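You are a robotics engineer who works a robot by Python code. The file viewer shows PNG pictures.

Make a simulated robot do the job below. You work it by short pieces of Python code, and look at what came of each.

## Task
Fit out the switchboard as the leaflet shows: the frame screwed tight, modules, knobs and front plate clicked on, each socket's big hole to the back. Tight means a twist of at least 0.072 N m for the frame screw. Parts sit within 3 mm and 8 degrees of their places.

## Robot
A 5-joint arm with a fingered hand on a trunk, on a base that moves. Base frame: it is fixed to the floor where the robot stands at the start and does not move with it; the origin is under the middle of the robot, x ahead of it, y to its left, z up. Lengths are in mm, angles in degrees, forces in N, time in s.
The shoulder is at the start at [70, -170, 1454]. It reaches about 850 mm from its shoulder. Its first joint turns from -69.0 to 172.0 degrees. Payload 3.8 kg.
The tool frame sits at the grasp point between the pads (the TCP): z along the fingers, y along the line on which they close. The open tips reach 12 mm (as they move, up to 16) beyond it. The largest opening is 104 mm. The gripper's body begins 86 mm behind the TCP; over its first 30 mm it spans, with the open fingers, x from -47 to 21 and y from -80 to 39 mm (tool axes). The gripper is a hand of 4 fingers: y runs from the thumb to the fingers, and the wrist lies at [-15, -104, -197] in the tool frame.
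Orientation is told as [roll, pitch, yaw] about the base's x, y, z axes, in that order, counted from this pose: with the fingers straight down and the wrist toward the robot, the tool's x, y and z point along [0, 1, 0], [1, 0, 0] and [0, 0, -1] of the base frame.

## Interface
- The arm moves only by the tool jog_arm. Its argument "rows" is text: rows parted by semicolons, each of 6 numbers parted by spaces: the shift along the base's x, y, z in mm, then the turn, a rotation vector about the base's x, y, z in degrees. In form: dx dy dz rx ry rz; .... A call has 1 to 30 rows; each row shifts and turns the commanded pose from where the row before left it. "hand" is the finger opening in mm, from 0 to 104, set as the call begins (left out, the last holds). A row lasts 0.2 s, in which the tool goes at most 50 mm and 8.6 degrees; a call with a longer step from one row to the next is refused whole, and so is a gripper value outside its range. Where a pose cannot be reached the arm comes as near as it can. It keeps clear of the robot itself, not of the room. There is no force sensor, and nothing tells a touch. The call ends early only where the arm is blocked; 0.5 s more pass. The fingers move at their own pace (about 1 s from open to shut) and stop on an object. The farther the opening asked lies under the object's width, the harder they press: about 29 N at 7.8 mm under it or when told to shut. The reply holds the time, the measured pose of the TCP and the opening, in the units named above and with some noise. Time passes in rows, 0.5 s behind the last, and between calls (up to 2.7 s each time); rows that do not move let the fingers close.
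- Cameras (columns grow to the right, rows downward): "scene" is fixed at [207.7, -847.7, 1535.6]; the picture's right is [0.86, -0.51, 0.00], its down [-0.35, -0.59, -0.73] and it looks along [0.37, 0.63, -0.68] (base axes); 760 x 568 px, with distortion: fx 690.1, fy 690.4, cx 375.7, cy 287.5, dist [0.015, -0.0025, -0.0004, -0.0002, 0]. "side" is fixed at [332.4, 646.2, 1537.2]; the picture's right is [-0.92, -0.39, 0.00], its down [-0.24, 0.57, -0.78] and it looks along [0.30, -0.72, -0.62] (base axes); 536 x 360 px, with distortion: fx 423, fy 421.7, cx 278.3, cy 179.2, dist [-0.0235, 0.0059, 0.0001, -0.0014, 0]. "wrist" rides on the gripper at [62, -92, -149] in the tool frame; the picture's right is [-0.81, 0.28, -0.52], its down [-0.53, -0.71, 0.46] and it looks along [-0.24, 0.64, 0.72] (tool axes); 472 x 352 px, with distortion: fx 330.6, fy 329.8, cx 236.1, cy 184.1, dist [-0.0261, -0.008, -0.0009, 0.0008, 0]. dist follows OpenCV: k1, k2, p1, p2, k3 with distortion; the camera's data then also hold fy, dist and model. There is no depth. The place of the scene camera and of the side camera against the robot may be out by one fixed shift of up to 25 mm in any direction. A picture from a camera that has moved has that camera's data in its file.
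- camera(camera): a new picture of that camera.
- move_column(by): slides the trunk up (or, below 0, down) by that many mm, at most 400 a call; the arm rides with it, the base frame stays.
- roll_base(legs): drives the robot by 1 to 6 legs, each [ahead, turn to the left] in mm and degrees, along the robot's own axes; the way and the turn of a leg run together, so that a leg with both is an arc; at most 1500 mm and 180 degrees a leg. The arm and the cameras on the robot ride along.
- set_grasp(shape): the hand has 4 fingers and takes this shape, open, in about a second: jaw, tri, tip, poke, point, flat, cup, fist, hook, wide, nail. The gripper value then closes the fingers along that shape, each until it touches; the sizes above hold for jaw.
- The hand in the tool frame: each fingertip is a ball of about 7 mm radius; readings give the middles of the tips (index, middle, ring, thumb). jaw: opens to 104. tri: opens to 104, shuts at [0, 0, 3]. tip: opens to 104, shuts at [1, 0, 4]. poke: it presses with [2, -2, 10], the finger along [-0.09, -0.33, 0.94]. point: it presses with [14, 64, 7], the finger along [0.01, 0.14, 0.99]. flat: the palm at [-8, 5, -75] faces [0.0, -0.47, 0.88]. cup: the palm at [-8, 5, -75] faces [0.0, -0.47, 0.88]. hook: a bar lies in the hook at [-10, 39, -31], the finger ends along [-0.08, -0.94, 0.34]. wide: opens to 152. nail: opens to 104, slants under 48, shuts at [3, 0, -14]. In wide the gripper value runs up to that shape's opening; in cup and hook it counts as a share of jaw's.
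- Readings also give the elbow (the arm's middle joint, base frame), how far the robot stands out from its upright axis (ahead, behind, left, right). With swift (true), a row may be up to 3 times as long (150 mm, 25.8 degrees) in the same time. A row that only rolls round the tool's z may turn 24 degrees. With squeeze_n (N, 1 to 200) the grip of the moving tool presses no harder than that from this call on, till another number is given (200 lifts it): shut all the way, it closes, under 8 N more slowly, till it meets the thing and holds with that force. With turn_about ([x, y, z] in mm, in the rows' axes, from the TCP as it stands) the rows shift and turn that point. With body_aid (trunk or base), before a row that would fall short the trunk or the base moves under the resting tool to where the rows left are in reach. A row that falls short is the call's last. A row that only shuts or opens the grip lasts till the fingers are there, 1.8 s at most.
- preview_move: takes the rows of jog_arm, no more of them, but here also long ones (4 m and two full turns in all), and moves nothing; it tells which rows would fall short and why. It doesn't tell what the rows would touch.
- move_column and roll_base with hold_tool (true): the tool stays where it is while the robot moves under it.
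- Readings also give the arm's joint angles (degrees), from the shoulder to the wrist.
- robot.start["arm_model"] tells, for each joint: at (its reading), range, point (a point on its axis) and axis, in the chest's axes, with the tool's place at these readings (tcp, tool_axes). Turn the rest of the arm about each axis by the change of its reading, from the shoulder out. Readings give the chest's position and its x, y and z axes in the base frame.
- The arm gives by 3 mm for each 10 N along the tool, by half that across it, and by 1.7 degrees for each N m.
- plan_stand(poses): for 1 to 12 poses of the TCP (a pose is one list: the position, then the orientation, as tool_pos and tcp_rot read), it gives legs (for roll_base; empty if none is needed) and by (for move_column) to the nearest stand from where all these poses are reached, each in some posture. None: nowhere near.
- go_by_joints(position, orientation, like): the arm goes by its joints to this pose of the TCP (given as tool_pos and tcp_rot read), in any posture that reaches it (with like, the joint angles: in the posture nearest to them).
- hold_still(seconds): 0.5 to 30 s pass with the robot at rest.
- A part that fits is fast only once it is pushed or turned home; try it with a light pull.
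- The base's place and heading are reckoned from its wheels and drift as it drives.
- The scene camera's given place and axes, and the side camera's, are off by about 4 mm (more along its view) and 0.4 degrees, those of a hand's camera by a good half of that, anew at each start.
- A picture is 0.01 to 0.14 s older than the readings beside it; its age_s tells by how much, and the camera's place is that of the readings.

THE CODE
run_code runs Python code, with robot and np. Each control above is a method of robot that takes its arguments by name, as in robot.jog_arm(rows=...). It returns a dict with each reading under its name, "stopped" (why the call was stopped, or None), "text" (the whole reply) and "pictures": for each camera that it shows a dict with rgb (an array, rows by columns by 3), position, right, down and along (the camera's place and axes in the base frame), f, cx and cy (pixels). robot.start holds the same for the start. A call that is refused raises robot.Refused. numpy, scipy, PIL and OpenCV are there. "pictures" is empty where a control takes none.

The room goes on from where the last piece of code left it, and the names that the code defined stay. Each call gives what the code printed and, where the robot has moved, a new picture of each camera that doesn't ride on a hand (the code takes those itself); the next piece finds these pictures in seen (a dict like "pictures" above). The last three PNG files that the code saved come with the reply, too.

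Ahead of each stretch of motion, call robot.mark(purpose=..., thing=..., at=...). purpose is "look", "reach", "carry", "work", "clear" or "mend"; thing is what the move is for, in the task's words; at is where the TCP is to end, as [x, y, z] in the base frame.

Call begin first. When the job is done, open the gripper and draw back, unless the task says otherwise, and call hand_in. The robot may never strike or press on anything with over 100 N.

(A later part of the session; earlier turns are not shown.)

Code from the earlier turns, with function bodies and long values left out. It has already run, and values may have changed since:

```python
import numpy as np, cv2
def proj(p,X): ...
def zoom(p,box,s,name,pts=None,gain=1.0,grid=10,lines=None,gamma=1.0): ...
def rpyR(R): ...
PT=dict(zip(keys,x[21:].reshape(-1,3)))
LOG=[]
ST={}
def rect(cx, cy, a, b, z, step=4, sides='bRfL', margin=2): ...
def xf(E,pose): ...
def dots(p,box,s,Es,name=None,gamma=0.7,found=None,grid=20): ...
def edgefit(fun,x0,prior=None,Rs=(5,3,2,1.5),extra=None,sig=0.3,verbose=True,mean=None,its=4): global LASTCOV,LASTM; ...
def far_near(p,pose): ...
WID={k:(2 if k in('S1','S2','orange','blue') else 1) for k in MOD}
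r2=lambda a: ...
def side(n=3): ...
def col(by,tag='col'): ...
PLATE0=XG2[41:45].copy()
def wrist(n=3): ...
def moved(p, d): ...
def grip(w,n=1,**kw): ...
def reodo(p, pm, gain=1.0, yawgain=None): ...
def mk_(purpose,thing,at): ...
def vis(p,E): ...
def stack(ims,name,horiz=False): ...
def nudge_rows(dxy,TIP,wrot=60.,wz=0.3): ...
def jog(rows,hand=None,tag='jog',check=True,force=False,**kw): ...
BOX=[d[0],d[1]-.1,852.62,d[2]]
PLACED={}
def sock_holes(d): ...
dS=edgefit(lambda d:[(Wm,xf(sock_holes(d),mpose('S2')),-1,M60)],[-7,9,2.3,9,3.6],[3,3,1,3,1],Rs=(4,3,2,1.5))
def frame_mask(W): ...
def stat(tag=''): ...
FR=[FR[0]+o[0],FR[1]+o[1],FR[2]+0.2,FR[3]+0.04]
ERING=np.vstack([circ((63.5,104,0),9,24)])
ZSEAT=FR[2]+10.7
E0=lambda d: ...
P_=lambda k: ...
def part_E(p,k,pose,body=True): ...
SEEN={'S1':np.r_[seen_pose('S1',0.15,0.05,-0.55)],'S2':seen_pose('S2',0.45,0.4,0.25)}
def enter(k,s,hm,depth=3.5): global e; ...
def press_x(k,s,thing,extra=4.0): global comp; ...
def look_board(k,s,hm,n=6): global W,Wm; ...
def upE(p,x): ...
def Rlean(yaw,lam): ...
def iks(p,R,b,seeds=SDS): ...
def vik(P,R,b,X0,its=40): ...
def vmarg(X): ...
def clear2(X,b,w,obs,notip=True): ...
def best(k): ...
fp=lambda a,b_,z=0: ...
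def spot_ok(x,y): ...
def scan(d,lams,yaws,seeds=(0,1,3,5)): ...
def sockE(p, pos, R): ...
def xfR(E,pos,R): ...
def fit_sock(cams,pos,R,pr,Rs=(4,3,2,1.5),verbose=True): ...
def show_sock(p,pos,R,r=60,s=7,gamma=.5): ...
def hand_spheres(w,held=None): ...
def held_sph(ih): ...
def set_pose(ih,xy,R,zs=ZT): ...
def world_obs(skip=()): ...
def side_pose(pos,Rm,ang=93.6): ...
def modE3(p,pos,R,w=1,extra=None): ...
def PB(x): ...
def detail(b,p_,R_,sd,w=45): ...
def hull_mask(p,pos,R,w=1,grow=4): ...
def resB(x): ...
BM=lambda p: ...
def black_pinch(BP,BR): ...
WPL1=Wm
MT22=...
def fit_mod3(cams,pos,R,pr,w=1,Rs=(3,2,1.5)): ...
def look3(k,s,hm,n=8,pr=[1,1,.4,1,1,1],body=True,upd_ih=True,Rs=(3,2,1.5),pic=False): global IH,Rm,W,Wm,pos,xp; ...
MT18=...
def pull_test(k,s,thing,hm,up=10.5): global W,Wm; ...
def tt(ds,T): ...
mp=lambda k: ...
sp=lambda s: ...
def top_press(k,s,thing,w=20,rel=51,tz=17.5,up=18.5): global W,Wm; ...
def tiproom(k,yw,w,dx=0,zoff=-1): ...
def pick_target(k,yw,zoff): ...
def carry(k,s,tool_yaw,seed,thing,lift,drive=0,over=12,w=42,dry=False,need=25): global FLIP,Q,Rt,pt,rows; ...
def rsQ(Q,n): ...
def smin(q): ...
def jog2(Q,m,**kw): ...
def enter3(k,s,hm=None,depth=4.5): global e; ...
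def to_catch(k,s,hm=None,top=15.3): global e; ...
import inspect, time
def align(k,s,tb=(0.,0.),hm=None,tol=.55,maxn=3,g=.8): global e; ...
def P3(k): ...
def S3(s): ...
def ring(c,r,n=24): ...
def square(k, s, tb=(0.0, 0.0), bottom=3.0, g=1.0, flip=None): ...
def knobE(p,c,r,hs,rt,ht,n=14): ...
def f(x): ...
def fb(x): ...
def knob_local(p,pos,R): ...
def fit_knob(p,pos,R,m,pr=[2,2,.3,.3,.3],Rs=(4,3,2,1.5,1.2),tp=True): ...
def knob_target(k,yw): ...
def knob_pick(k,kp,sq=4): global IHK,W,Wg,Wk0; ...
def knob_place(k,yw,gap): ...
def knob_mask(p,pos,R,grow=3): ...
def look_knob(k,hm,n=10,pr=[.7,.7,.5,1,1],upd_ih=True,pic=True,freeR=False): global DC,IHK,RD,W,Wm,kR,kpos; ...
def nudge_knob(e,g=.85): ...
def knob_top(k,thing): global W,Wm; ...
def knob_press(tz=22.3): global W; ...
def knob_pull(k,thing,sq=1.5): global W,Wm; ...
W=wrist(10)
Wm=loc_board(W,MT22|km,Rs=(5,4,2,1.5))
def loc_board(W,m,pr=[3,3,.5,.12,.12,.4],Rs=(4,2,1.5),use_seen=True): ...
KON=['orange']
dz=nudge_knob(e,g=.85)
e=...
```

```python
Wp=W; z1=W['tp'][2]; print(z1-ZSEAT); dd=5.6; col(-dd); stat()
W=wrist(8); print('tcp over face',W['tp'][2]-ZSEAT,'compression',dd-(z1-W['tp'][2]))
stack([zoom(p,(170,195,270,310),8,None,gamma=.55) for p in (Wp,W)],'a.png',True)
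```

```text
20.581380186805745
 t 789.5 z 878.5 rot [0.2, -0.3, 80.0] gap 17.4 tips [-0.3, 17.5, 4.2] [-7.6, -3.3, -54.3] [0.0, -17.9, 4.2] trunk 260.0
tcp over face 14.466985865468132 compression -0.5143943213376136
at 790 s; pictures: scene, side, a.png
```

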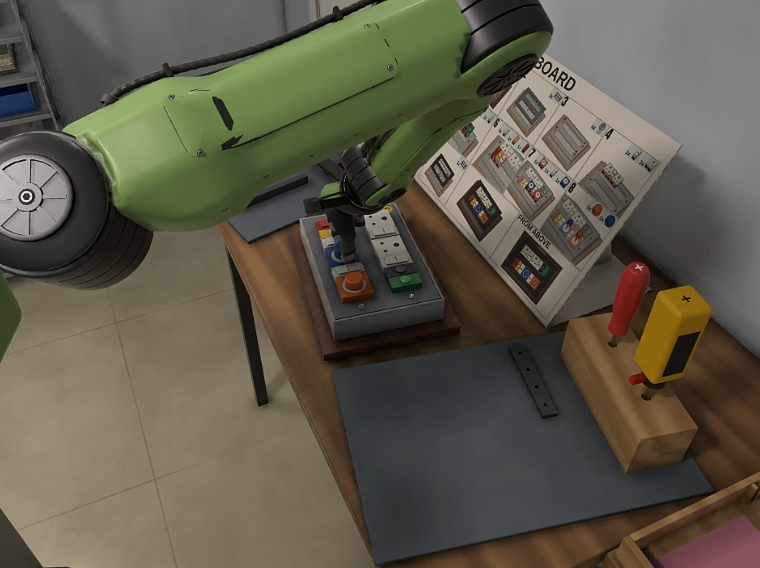

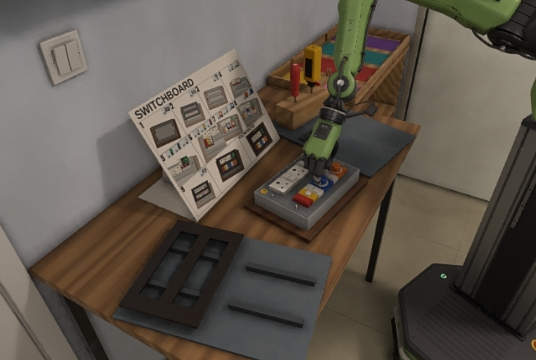

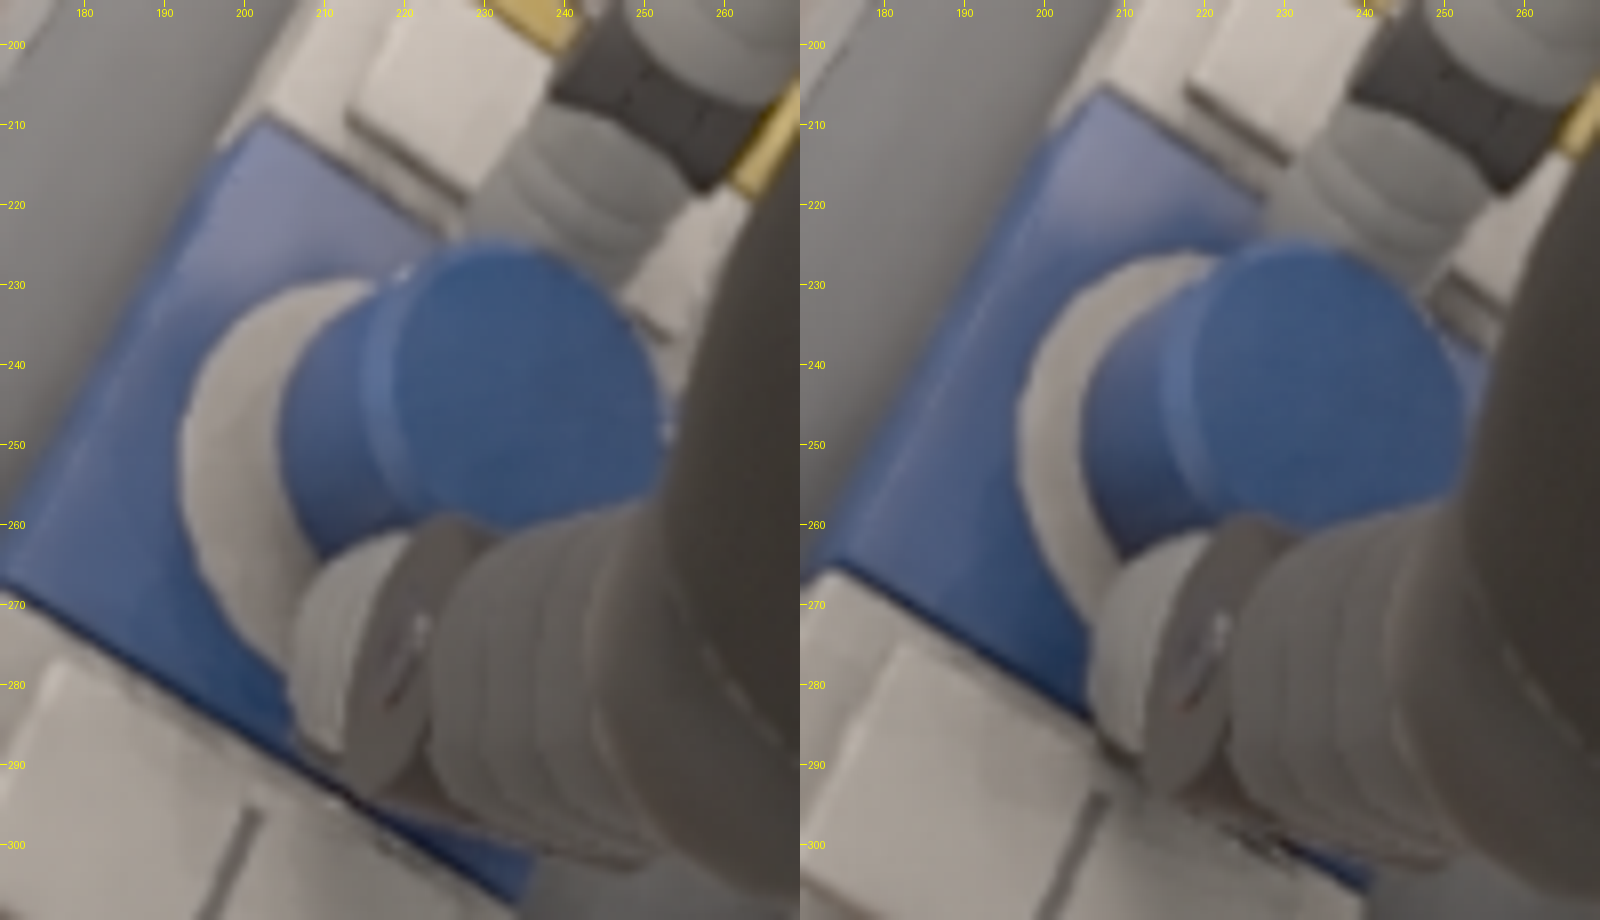

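```python
robot.mark(**mk_('work','blue knob (press it home from above)',np.r_[SEEN['blue'][:2],ZSEAT+27]))
grip(30,1); col(20)
d=(W['tR']@[-.8,2.8,0])[:2]; rows,dq,dt=nudge_rows(d,[0,0,10]); jog(np.vstack([rows,np.zeros((3,6))]),hand=0,squeeze_n=10); stat()
W=wrist(8); a,b,E=fit_knob(W,np.r_[SEEN['blue'][:2],ZSEAT],np.eye(3),MT18|MT22,pr=[2,2,.5,.5,.5]); o=W['tR'].T@(a-W['tp']); print('tool vs knob',r2(o))
zoom(W,(170,200,270,310),8,'a.png',gamma=.6,pts=proj(W,E[:,:3]))
tps=np.array(ST['fingertips'])[[0,3],:2]-o[:2]; print(tps)
if np.linalg.norm(tps,axis=1).max()<9.3: knob_press()
```

```text
grip 30 gap 31.4 tips [[0.0, 21.8, 3.9], [-9.1, -4.4, -49.1], [-24.9, -6.3, -56.4], [0.6, -22.1, 2.0]] t 791.0
 t 793.2 z 902.1 rot [0.2, -0.4, 80.0] gap 0.2 tips [1.7, 2.7, 4.1] [-9.5, -4.6, -47.0] [-0.2, -9.6, 4.1] trunk 240.0
fit [(15, 14), (10, 8), (7, 6)]
knob [566.49, -144.45, 864.05] d [1.37, 0.13, 0.05, 0.07, 0.46] sd [0.18, 0.22, 0.47, 0.41, 0.33]
tool vs knob [-0.28, -0.84, 37.77]
[[ 2.   3.5]
 [ 0.1 -8.8]]
press t 794.2 z 891.5 rot [-0.4, -0.1, 80.6] gap 0.2 tips [1.3, 0.7, 2.5] [-9.5, -3.9, -48.8] [-1.4, -10.5, 4.2] trunk 255.0
tcp over face 27.514618943714936 compression 5.214618943714935
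at 795 s; pictures: scene, side, a.png, b.png
```

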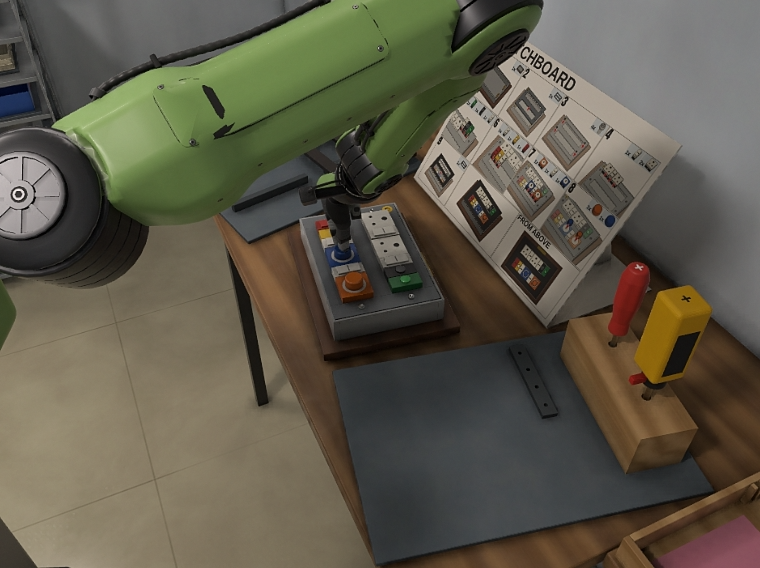

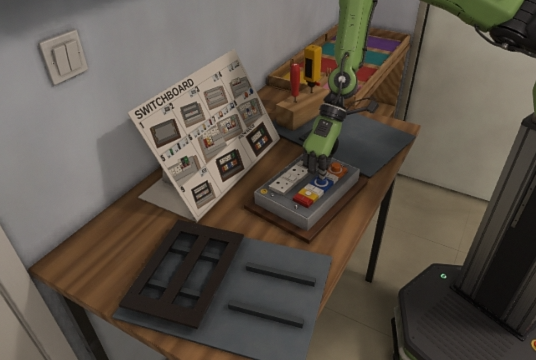

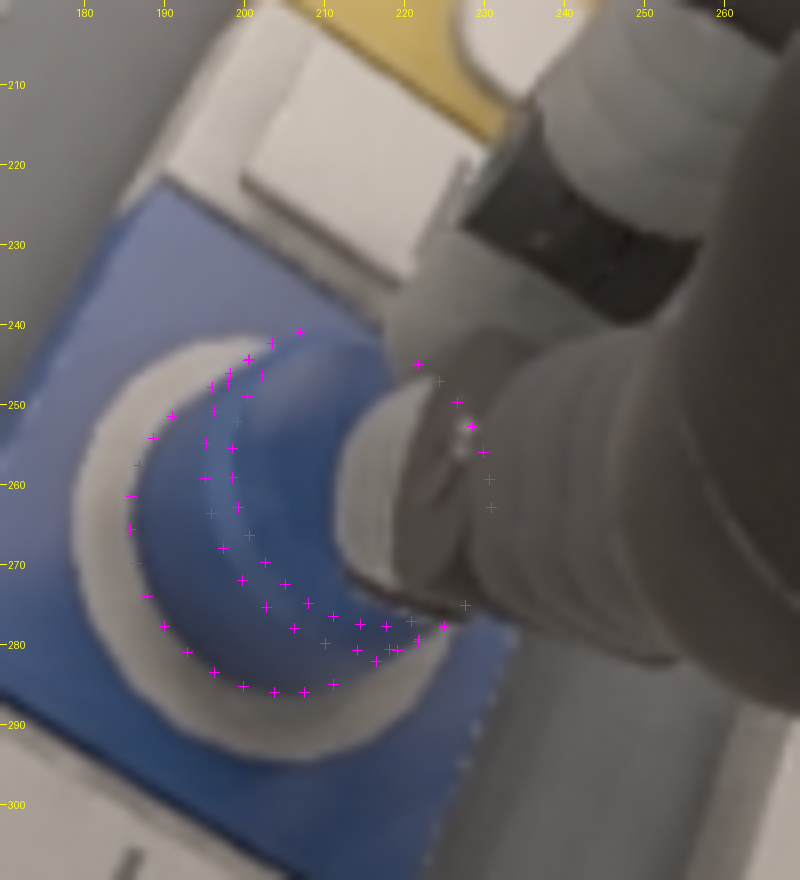

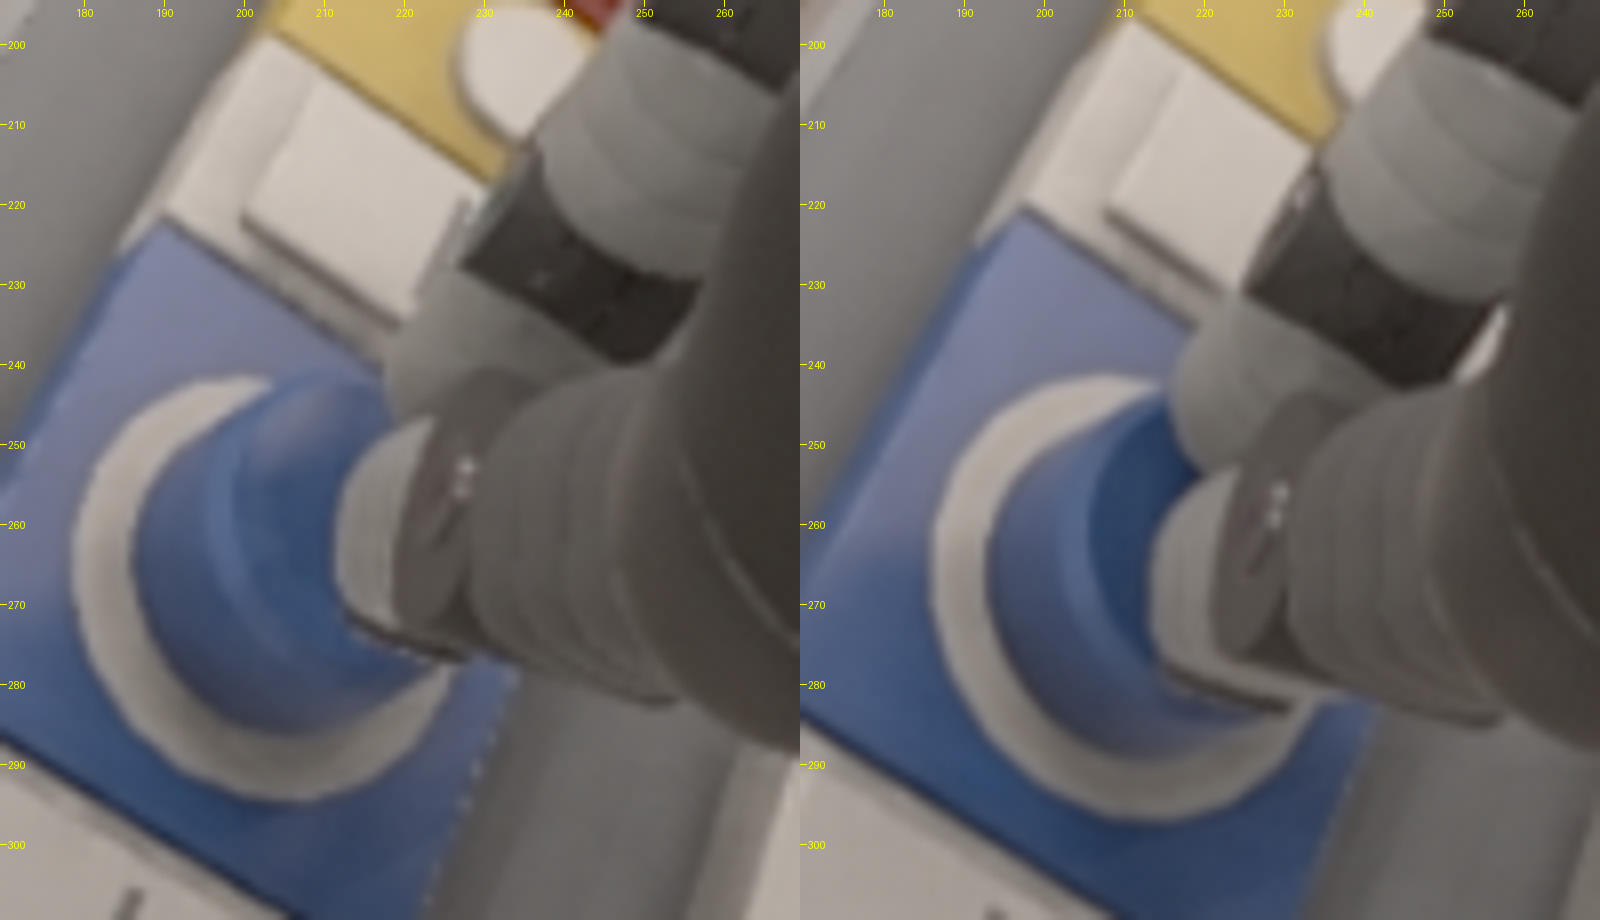

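```python
k='blue'
robot.mark(**mk_('work','blue knob (light pull)',np.r_[SEEN[k][:2],ZSEAT+20]))
col(10.5); grip(33,1,squeeze_n=8); W=wrist(3); col(-(W['tp'][2]-ZSEAT-16.0)); grip(0,1,squeeze_n=1.5); W=wrist(5); z0=W['tp'][2]; Wp=W
col(4.5); stat('pull'); W=wrist(8); print('tcp from',z0-ZSEAT,'to',W['tp'][2]-ZSEAT)
stack([zoom(p,(170,195,270,310),8,None,gamma=.55) for p in (Wp,W)],'a.png',True)
```

```text
grip 33 gap 34.0 tips [[-0.8, 22.9, 3.7], [-9.1, -4.0, -48.1], [-24.6, -6.9, -55.7], [-0.5, -24.3, 3.2]] t 797.3
grip 0 gap 21.9 tips [[1.1, 16.3, 4.1], [-9.1, -4.0, -48.1], [-24.6, -6.9, -55.7], [0.2, -20.5, 3.2]] t 799.5
pull t 800.1 z 883.5 rot [-0.2, -0.3, 80.5] gap 21.2 tips [-0.4, 16.0, 4.2] [-9.2, -4.2, -50.6] [0.4, -20.7, 2.6] trunk 257.0
tcp from 16.594260417070586 to 19.898716755313444
at 800 s; pictures: scene, side, a.png
```

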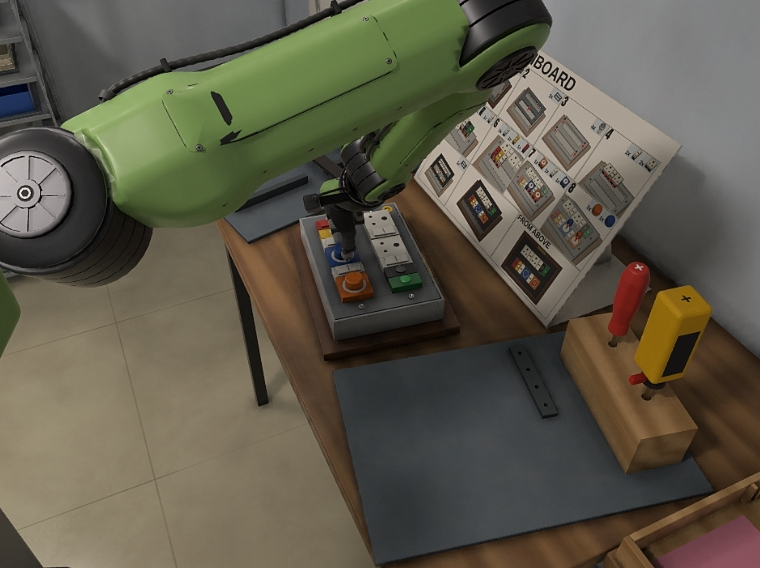

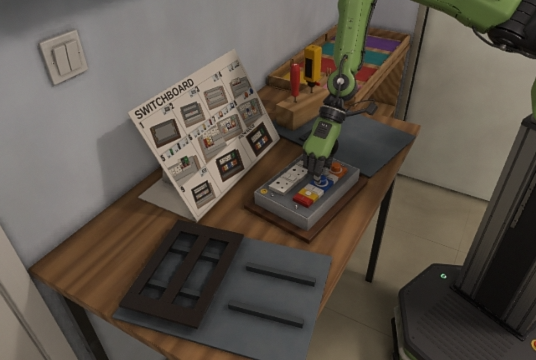

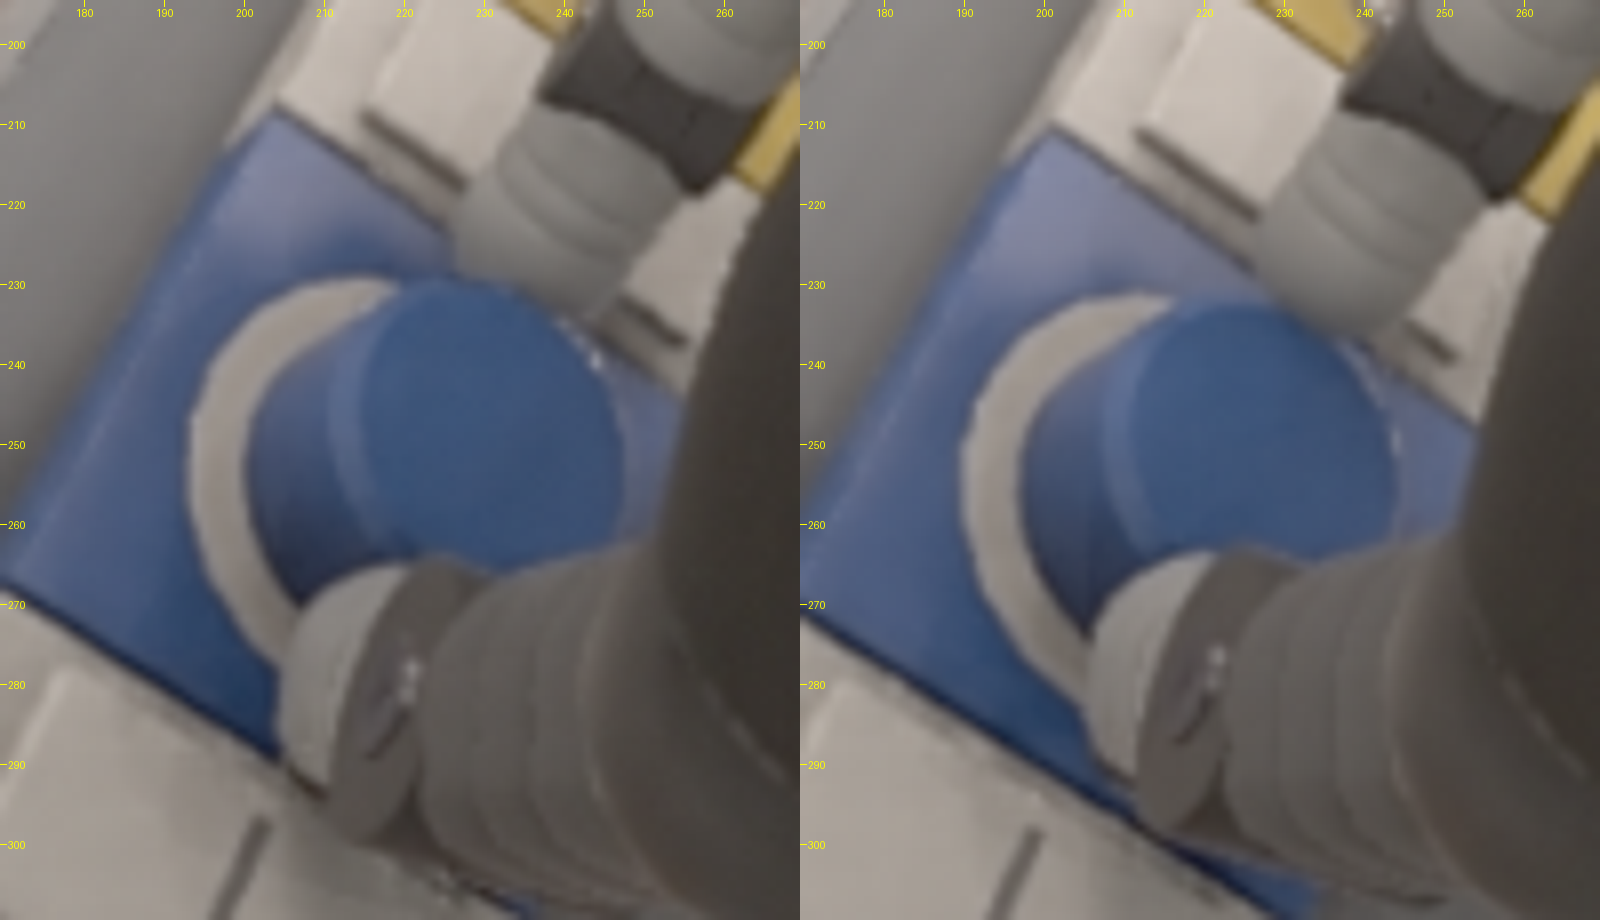

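```python
KON=['orange','blue']
S_=side(16); W=wrist(12)
zoom(S_,(110,210,260,340),8,'a.png',gamma=.5)
zoom(W,(250,0,400,130),8,'b.png',gamma=.5)
zoom(WPL1,(0,0,472,352),3,'c.png',gamma=.5)
print(PLATE0, WPL1['tp'], rpyR(WPL1['tR']))
print([(n,np.round(c,1),np.round(hf,1),round(y,1)) for n,c,hf,y in world_obs()])
```

```text
[746.3 193.1 830.8   6.1] [ 613.6 -216.9  915. ] [26.4  4.1 62.4]
[('table', array([795.4, -38. , 783. ]), array([350, 700,  20]), -6.3), ('box', array([ 600.7, -154.2,  834. ]), array([ 80. , 120. ,  19.1]), np.float64(-14.8)), ('board', array([ 600.7, -154.2,  809. ]), array([100, 140,   6]), np.float64(-14.8)), ('plate', array([746.3, 193.1, 817. ]), array([ 83, 123,  14]), np.float64(6.1)), ('rails', array([570, 170, 811]), array([75, 75,  8]), 0), ('block', array([ 753., -526.,  842.]), array([88. , 40. , 35.5]), 72.0), ('S1', array([651.9, -97.8, 858. ]), array([22.5, 22.5,  5.5]), np.float64(-14.7)), ('W2', array([ 643.3, -130.4,  858. ]), array([22.5, 11. ,  8.5]), np.float64(-14.7)), ('W4', array([ 626.2, -195.7,  858. ]), array([22.5, 11. ,  8.5]), np.float64(-14.7)), ('S2', array([ 634.7, -163.1,  858. ]), array([22.5, 22.5,  5.5]), np.float64(-14.7)), ('black', array([ 620.4, -217.5,  858. ]), array([22.5, 11. ,  8.5]), np.float64(-14.7)), ('green', array([ 614.7, -239.2,  858. ]), array([22.5, 11. ,  8.5]), np.float64(-14.7)), ('yellow', array([579.4, -90.4, 858. ]), array([22.5, 11. ,  8.5]), np.float64(-14.7)), ('red', array([585.1, -68.6, 858. ]), array([22.5, 11. ,  8.5]), np.float64(-14.7)), ('W1', array([ 573.7, -112.1,  858. ]), array([22.5, 11. ,  8.5]), np.float64(-14.7)), ('orange', array([ 547.9, -210. ,  858. ]), array([22.5, 22.5,  8.5]), np.float64(-14.7)), ('orange-shaft', array([ 547.9, -210. ,  870. ]), array([11, 11,  9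]), 0), ('blue', array([ 565.1, -144.8,  858. ]), array([22.5, 22.5,  8.5]), np.float64(-14.7)), ('blue-shaft', array([ 565.1, -144.8,  870. ]), array([11, 11,  9]), 0), ('W3', array([ 556.5, -177.4,  858. ]), array([22.5, 11. ,  8.5]), np.float64(-14.7)), ('knobblue', array([ 565.2, -144.5,  813. ]), array([11, 11,  7]), 0), ('knoborange', array([ 548. , -209.9,  813. ]), array([11, 11,  7]), 0), ('strip', array([ 687.5, -441.5,  811. ]), array([10, 61,  5]), -17.8), ('trigger', array([ 716.4, -558.6,  915.2]), array([9., 7., 7.]), -15.0)]
at 800 s; pictures: a.png, b.png, c.png
```

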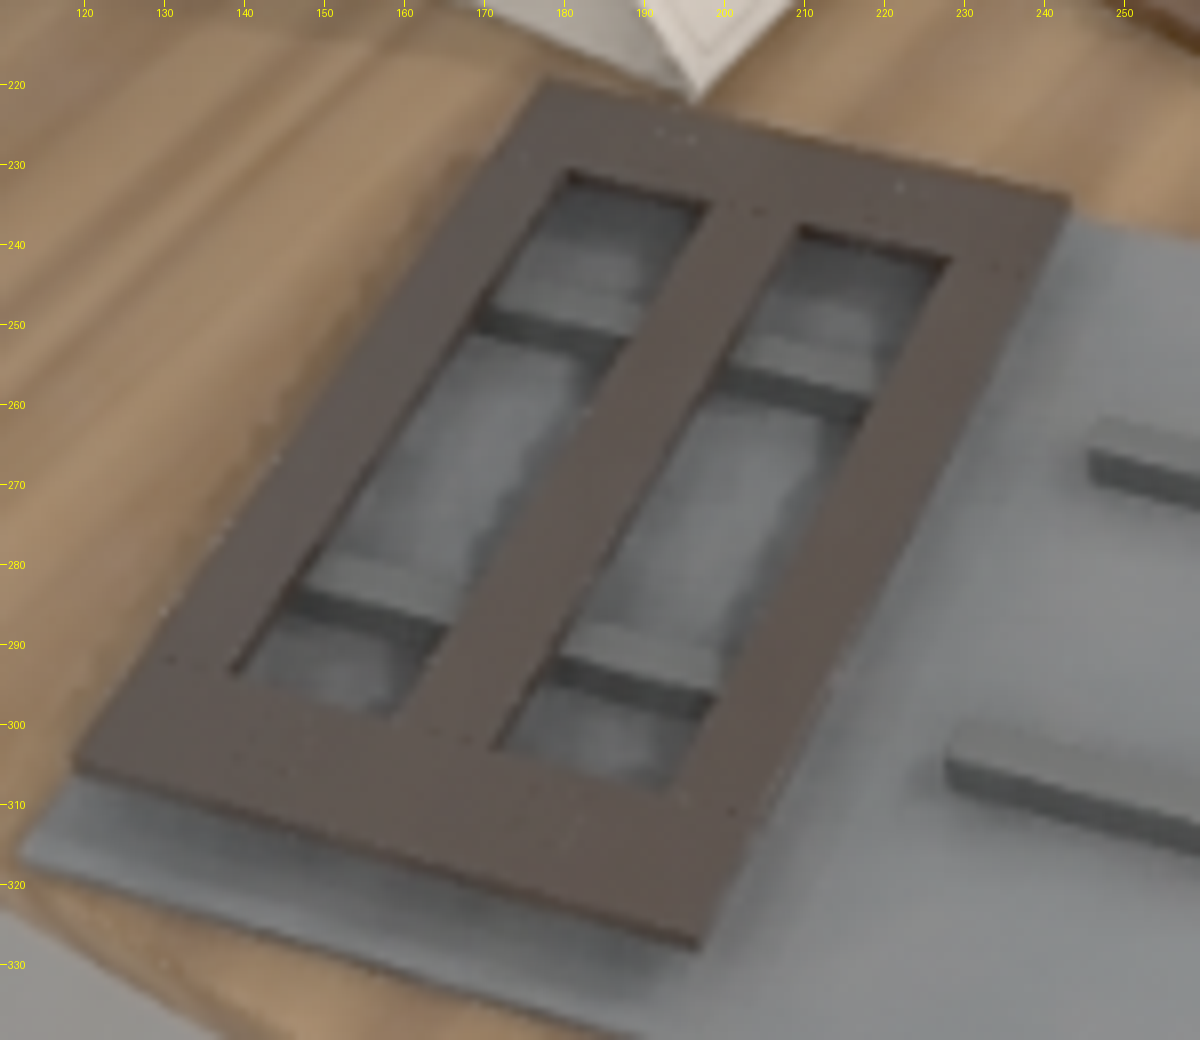

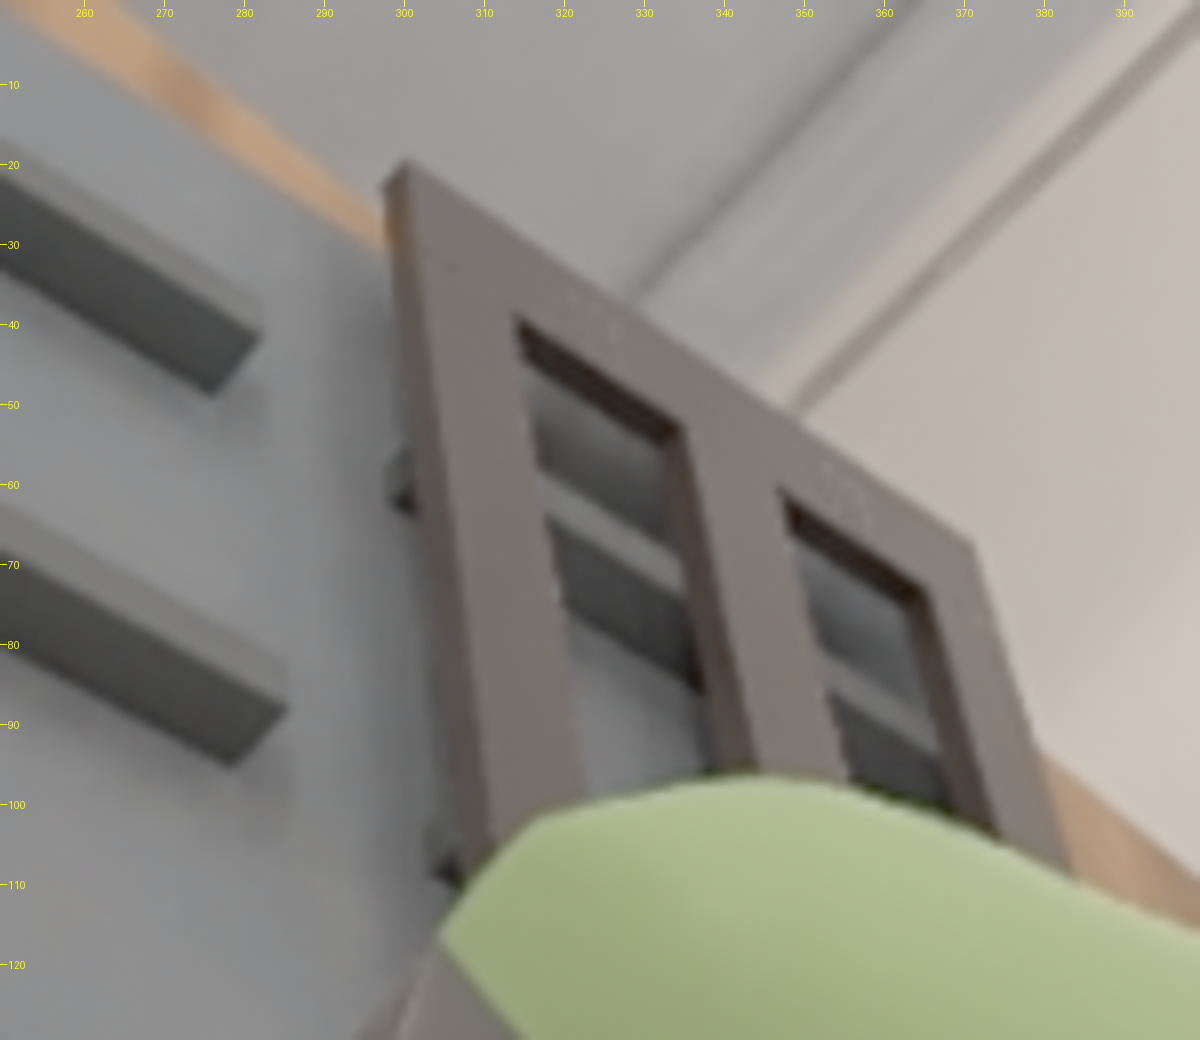

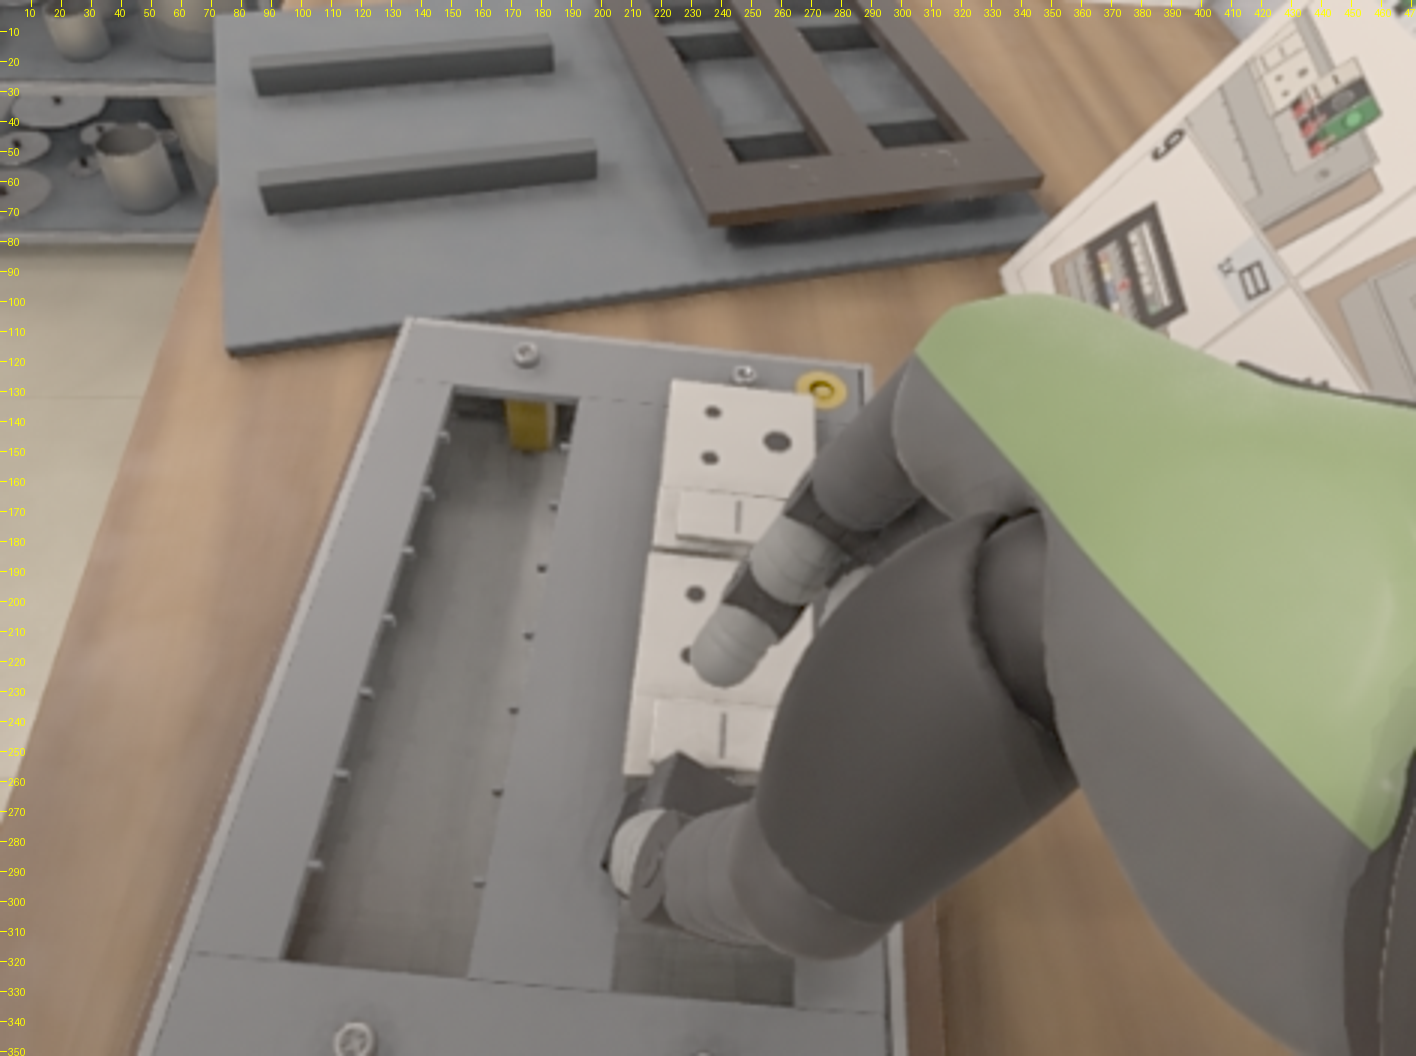

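```python
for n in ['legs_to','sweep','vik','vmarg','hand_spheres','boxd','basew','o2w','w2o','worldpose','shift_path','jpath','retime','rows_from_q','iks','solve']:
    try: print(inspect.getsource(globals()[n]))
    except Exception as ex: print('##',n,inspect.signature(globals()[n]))
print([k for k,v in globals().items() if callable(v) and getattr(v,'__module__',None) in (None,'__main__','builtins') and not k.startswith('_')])
print(PT)
bs=[]
for tag,s in LOG:
    b=s.get('robot x, y, heading')
    if b is not None and (not bs or np.abs(np.array(b)-bs[-1][1]).max()>8): bs.append((s['clock'],np.array(b),s['tool_pos'],s['tcp_rot'],s.get('shape')))
for b in bs: print(b)
print(ST)
```

```text
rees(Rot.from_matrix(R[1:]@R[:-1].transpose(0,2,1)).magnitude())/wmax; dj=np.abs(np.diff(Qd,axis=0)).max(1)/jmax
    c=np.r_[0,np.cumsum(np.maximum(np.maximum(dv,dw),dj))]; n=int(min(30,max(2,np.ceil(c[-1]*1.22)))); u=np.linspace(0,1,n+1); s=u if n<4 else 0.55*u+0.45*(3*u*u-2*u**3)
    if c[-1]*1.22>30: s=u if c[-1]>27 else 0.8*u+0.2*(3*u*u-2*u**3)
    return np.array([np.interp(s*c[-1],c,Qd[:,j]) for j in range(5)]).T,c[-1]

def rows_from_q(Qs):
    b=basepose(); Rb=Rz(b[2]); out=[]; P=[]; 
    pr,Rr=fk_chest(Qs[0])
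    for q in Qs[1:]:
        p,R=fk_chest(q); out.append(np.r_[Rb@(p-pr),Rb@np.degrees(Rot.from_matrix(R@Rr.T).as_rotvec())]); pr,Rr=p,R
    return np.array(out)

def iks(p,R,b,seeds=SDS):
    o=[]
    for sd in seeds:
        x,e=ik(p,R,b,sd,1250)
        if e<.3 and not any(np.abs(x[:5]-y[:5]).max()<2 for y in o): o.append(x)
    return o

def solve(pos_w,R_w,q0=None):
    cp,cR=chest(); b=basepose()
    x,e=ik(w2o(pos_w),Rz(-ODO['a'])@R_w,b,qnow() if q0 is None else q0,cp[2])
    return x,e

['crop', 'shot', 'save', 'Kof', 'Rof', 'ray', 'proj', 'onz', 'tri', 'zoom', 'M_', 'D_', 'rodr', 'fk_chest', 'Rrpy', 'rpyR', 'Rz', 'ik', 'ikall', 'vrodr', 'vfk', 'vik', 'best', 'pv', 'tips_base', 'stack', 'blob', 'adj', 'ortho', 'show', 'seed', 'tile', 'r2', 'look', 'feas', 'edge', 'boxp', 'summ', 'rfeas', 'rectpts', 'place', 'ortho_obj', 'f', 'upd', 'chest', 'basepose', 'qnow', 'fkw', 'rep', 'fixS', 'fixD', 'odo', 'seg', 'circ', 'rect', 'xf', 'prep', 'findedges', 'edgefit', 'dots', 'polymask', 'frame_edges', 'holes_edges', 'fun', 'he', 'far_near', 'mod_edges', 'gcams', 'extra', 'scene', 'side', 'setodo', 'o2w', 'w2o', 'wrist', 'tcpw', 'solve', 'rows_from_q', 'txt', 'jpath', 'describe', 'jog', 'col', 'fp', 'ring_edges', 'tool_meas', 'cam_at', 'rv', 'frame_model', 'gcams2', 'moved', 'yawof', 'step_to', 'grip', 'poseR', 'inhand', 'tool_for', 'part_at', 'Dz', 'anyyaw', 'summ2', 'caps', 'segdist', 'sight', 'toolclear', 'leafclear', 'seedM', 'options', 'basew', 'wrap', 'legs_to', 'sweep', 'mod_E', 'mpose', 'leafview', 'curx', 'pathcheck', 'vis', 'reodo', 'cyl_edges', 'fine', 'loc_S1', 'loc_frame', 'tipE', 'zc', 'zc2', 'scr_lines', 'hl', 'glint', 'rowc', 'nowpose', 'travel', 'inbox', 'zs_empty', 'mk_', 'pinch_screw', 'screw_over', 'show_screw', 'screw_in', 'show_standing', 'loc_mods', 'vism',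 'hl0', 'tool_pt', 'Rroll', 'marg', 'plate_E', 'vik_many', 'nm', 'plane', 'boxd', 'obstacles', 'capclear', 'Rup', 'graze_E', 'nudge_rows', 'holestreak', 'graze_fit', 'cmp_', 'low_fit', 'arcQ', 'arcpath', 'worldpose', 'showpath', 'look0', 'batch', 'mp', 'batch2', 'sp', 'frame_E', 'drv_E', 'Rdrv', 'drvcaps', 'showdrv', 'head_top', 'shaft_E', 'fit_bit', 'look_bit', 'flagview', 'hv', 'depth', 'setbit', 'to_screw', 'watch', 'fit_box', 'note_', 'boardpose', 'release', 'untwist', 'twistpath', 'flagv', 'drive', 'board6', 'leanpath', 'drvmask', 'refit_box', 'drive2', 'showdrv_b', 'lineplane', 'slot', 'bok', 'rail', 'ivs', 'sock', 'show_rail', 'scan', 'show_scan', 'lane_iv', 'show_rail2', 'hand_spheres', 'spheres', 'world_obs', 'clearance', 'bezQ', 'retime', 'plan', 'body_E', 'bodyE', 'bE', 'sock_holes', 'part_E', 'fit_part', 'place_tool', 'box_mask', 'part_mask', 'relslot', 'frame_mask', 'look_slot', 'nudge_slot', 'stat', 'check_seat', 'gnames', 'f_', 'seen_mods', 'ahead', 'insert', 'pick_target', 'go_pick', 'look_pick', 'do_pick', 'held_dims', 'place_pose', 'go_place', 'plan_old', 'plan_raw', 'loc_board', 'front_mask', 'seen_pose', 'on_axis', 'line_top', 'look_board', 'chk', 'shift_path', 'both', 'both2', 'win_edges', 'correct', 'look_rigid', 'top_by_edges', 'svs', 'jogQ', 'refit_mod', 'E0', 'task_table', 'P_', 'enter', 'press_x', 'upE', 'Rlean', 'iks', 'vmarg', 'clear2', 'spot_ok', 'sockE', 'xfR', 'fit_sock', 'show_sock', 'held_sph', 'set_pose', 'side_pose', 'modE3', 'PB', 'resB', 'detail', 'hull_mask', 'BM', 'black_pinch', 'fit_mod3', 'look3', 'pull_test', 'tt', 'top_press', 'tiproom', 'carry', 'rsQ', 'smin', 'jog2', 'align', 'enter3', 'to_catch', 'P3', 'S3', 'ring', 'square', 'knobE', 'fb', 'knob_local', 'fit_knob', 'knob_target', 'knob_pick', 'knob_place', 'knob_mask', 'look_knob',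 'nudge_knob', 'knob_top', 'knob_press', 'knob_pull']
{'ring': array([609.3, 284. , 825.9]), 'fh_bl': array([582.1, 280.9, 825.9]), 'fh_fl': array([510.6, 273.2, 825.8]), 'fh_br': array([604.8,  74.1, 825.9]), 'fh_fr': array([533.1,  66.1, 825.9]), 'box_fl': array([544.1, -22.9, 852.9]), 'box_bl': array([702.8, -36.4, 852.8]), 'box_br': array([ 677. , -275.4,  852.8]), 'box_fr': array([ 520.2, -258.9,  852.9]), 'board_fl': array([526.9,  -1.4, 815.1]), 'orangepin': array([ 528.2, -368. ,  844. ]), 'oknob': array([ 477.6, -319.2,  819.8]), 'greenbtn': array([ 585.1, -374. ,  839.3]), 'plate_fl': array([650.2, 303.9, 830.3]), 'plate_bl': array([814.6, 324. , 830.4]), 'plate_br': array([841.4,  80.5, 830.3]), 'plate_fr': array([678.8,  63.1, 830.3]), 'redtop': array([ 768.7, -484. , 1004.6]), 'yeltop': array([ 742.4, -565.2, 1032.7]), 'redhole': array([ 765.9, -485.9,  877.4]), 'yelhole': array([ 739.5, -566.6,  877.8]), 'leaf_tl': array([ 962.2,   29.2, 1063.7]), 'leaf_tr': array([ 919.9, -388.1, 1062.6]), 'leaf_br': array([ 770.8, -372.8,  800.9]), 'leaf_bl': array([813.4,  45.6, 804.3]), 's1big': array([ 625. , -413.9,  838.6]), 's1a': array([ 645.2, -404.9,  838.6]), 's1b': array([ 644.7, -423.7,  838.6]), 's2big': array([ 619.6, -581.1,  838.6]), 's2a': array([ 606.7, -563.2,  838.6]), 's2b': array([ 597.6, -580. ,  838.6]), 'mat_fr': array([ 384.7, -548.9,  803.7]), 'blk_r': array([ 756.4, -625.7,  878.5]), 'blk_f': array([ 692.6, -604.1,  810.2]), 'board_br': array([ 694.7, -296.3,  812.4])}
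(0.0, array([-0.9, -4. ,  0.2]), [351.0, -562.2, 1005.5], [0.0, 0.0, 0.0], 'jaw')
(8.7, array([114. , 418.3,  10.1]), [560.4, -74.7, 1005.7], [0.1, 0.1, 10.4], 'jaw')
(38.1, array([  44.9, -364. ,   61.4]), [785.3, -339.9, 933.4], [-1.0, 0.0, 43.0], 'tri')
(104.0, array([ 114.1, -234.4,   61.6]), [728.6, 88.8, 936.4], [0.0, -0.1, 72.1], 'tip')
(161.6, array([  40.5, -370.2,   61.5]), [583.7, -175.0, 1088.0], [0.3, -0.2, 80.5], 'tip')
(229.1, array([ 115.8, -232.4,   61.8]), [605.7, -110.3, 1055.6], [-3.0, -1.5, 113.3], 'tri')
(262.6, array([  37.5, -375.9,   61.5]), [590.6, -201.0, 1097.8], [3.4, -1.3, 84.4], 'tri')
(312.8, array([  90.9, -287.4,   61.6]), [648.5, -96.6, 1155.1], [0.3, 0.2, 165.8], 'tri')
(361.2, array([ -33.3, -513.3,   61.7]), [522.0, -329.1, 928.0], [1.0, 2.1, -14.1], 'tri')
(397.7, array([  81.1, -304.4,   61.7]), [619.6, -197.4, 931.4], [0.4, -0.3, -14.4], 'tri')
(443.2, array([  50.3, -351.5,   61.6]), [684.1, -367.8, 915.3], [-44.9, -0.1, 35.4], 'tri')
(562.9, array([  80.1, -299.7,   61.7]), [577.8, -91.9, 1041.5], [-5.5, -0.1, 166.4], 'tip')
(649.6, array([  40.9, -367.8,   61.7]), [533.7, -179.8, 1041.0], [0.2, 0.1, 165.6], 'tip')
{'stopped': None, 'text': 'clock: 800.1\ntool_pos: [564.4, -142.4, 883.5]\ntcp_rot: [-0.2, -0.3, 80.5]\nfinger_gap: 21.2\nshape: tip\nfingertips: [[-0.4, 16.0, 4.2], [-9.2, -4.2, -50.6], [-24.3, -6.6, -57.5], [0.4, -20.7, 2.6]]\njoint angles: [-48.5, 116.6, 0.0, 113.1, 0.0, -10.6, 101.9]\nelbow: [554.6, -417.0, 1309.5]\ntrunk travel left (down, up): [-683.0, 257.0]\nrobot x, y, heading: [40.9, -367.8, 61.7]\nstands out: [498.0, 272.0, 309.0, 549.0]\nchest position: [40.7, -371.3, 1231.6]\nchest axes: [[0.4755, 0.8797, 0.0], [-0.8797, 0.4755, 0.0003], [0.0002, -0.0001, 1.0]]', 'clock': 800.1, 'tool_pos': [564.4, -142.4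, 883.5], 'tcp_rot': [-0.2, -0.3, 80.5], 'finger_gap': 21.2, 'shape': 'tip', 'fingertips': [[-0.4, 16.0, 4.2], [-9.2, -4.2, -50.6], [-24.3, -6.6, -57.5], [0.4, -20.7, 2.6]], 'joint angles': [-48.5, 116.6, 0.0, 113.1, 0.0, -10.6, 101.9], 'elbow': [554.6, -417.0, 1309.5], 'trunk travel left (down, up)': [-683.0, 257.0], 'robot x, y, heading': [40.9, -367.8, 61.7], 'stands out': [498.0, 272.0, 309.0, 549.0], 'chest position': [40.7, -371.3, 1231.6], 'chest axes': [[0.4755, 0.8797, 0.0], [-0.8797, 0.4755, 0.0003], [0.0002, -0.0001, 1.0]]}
at 800 s; pictures: none, as the robot has not moved
```

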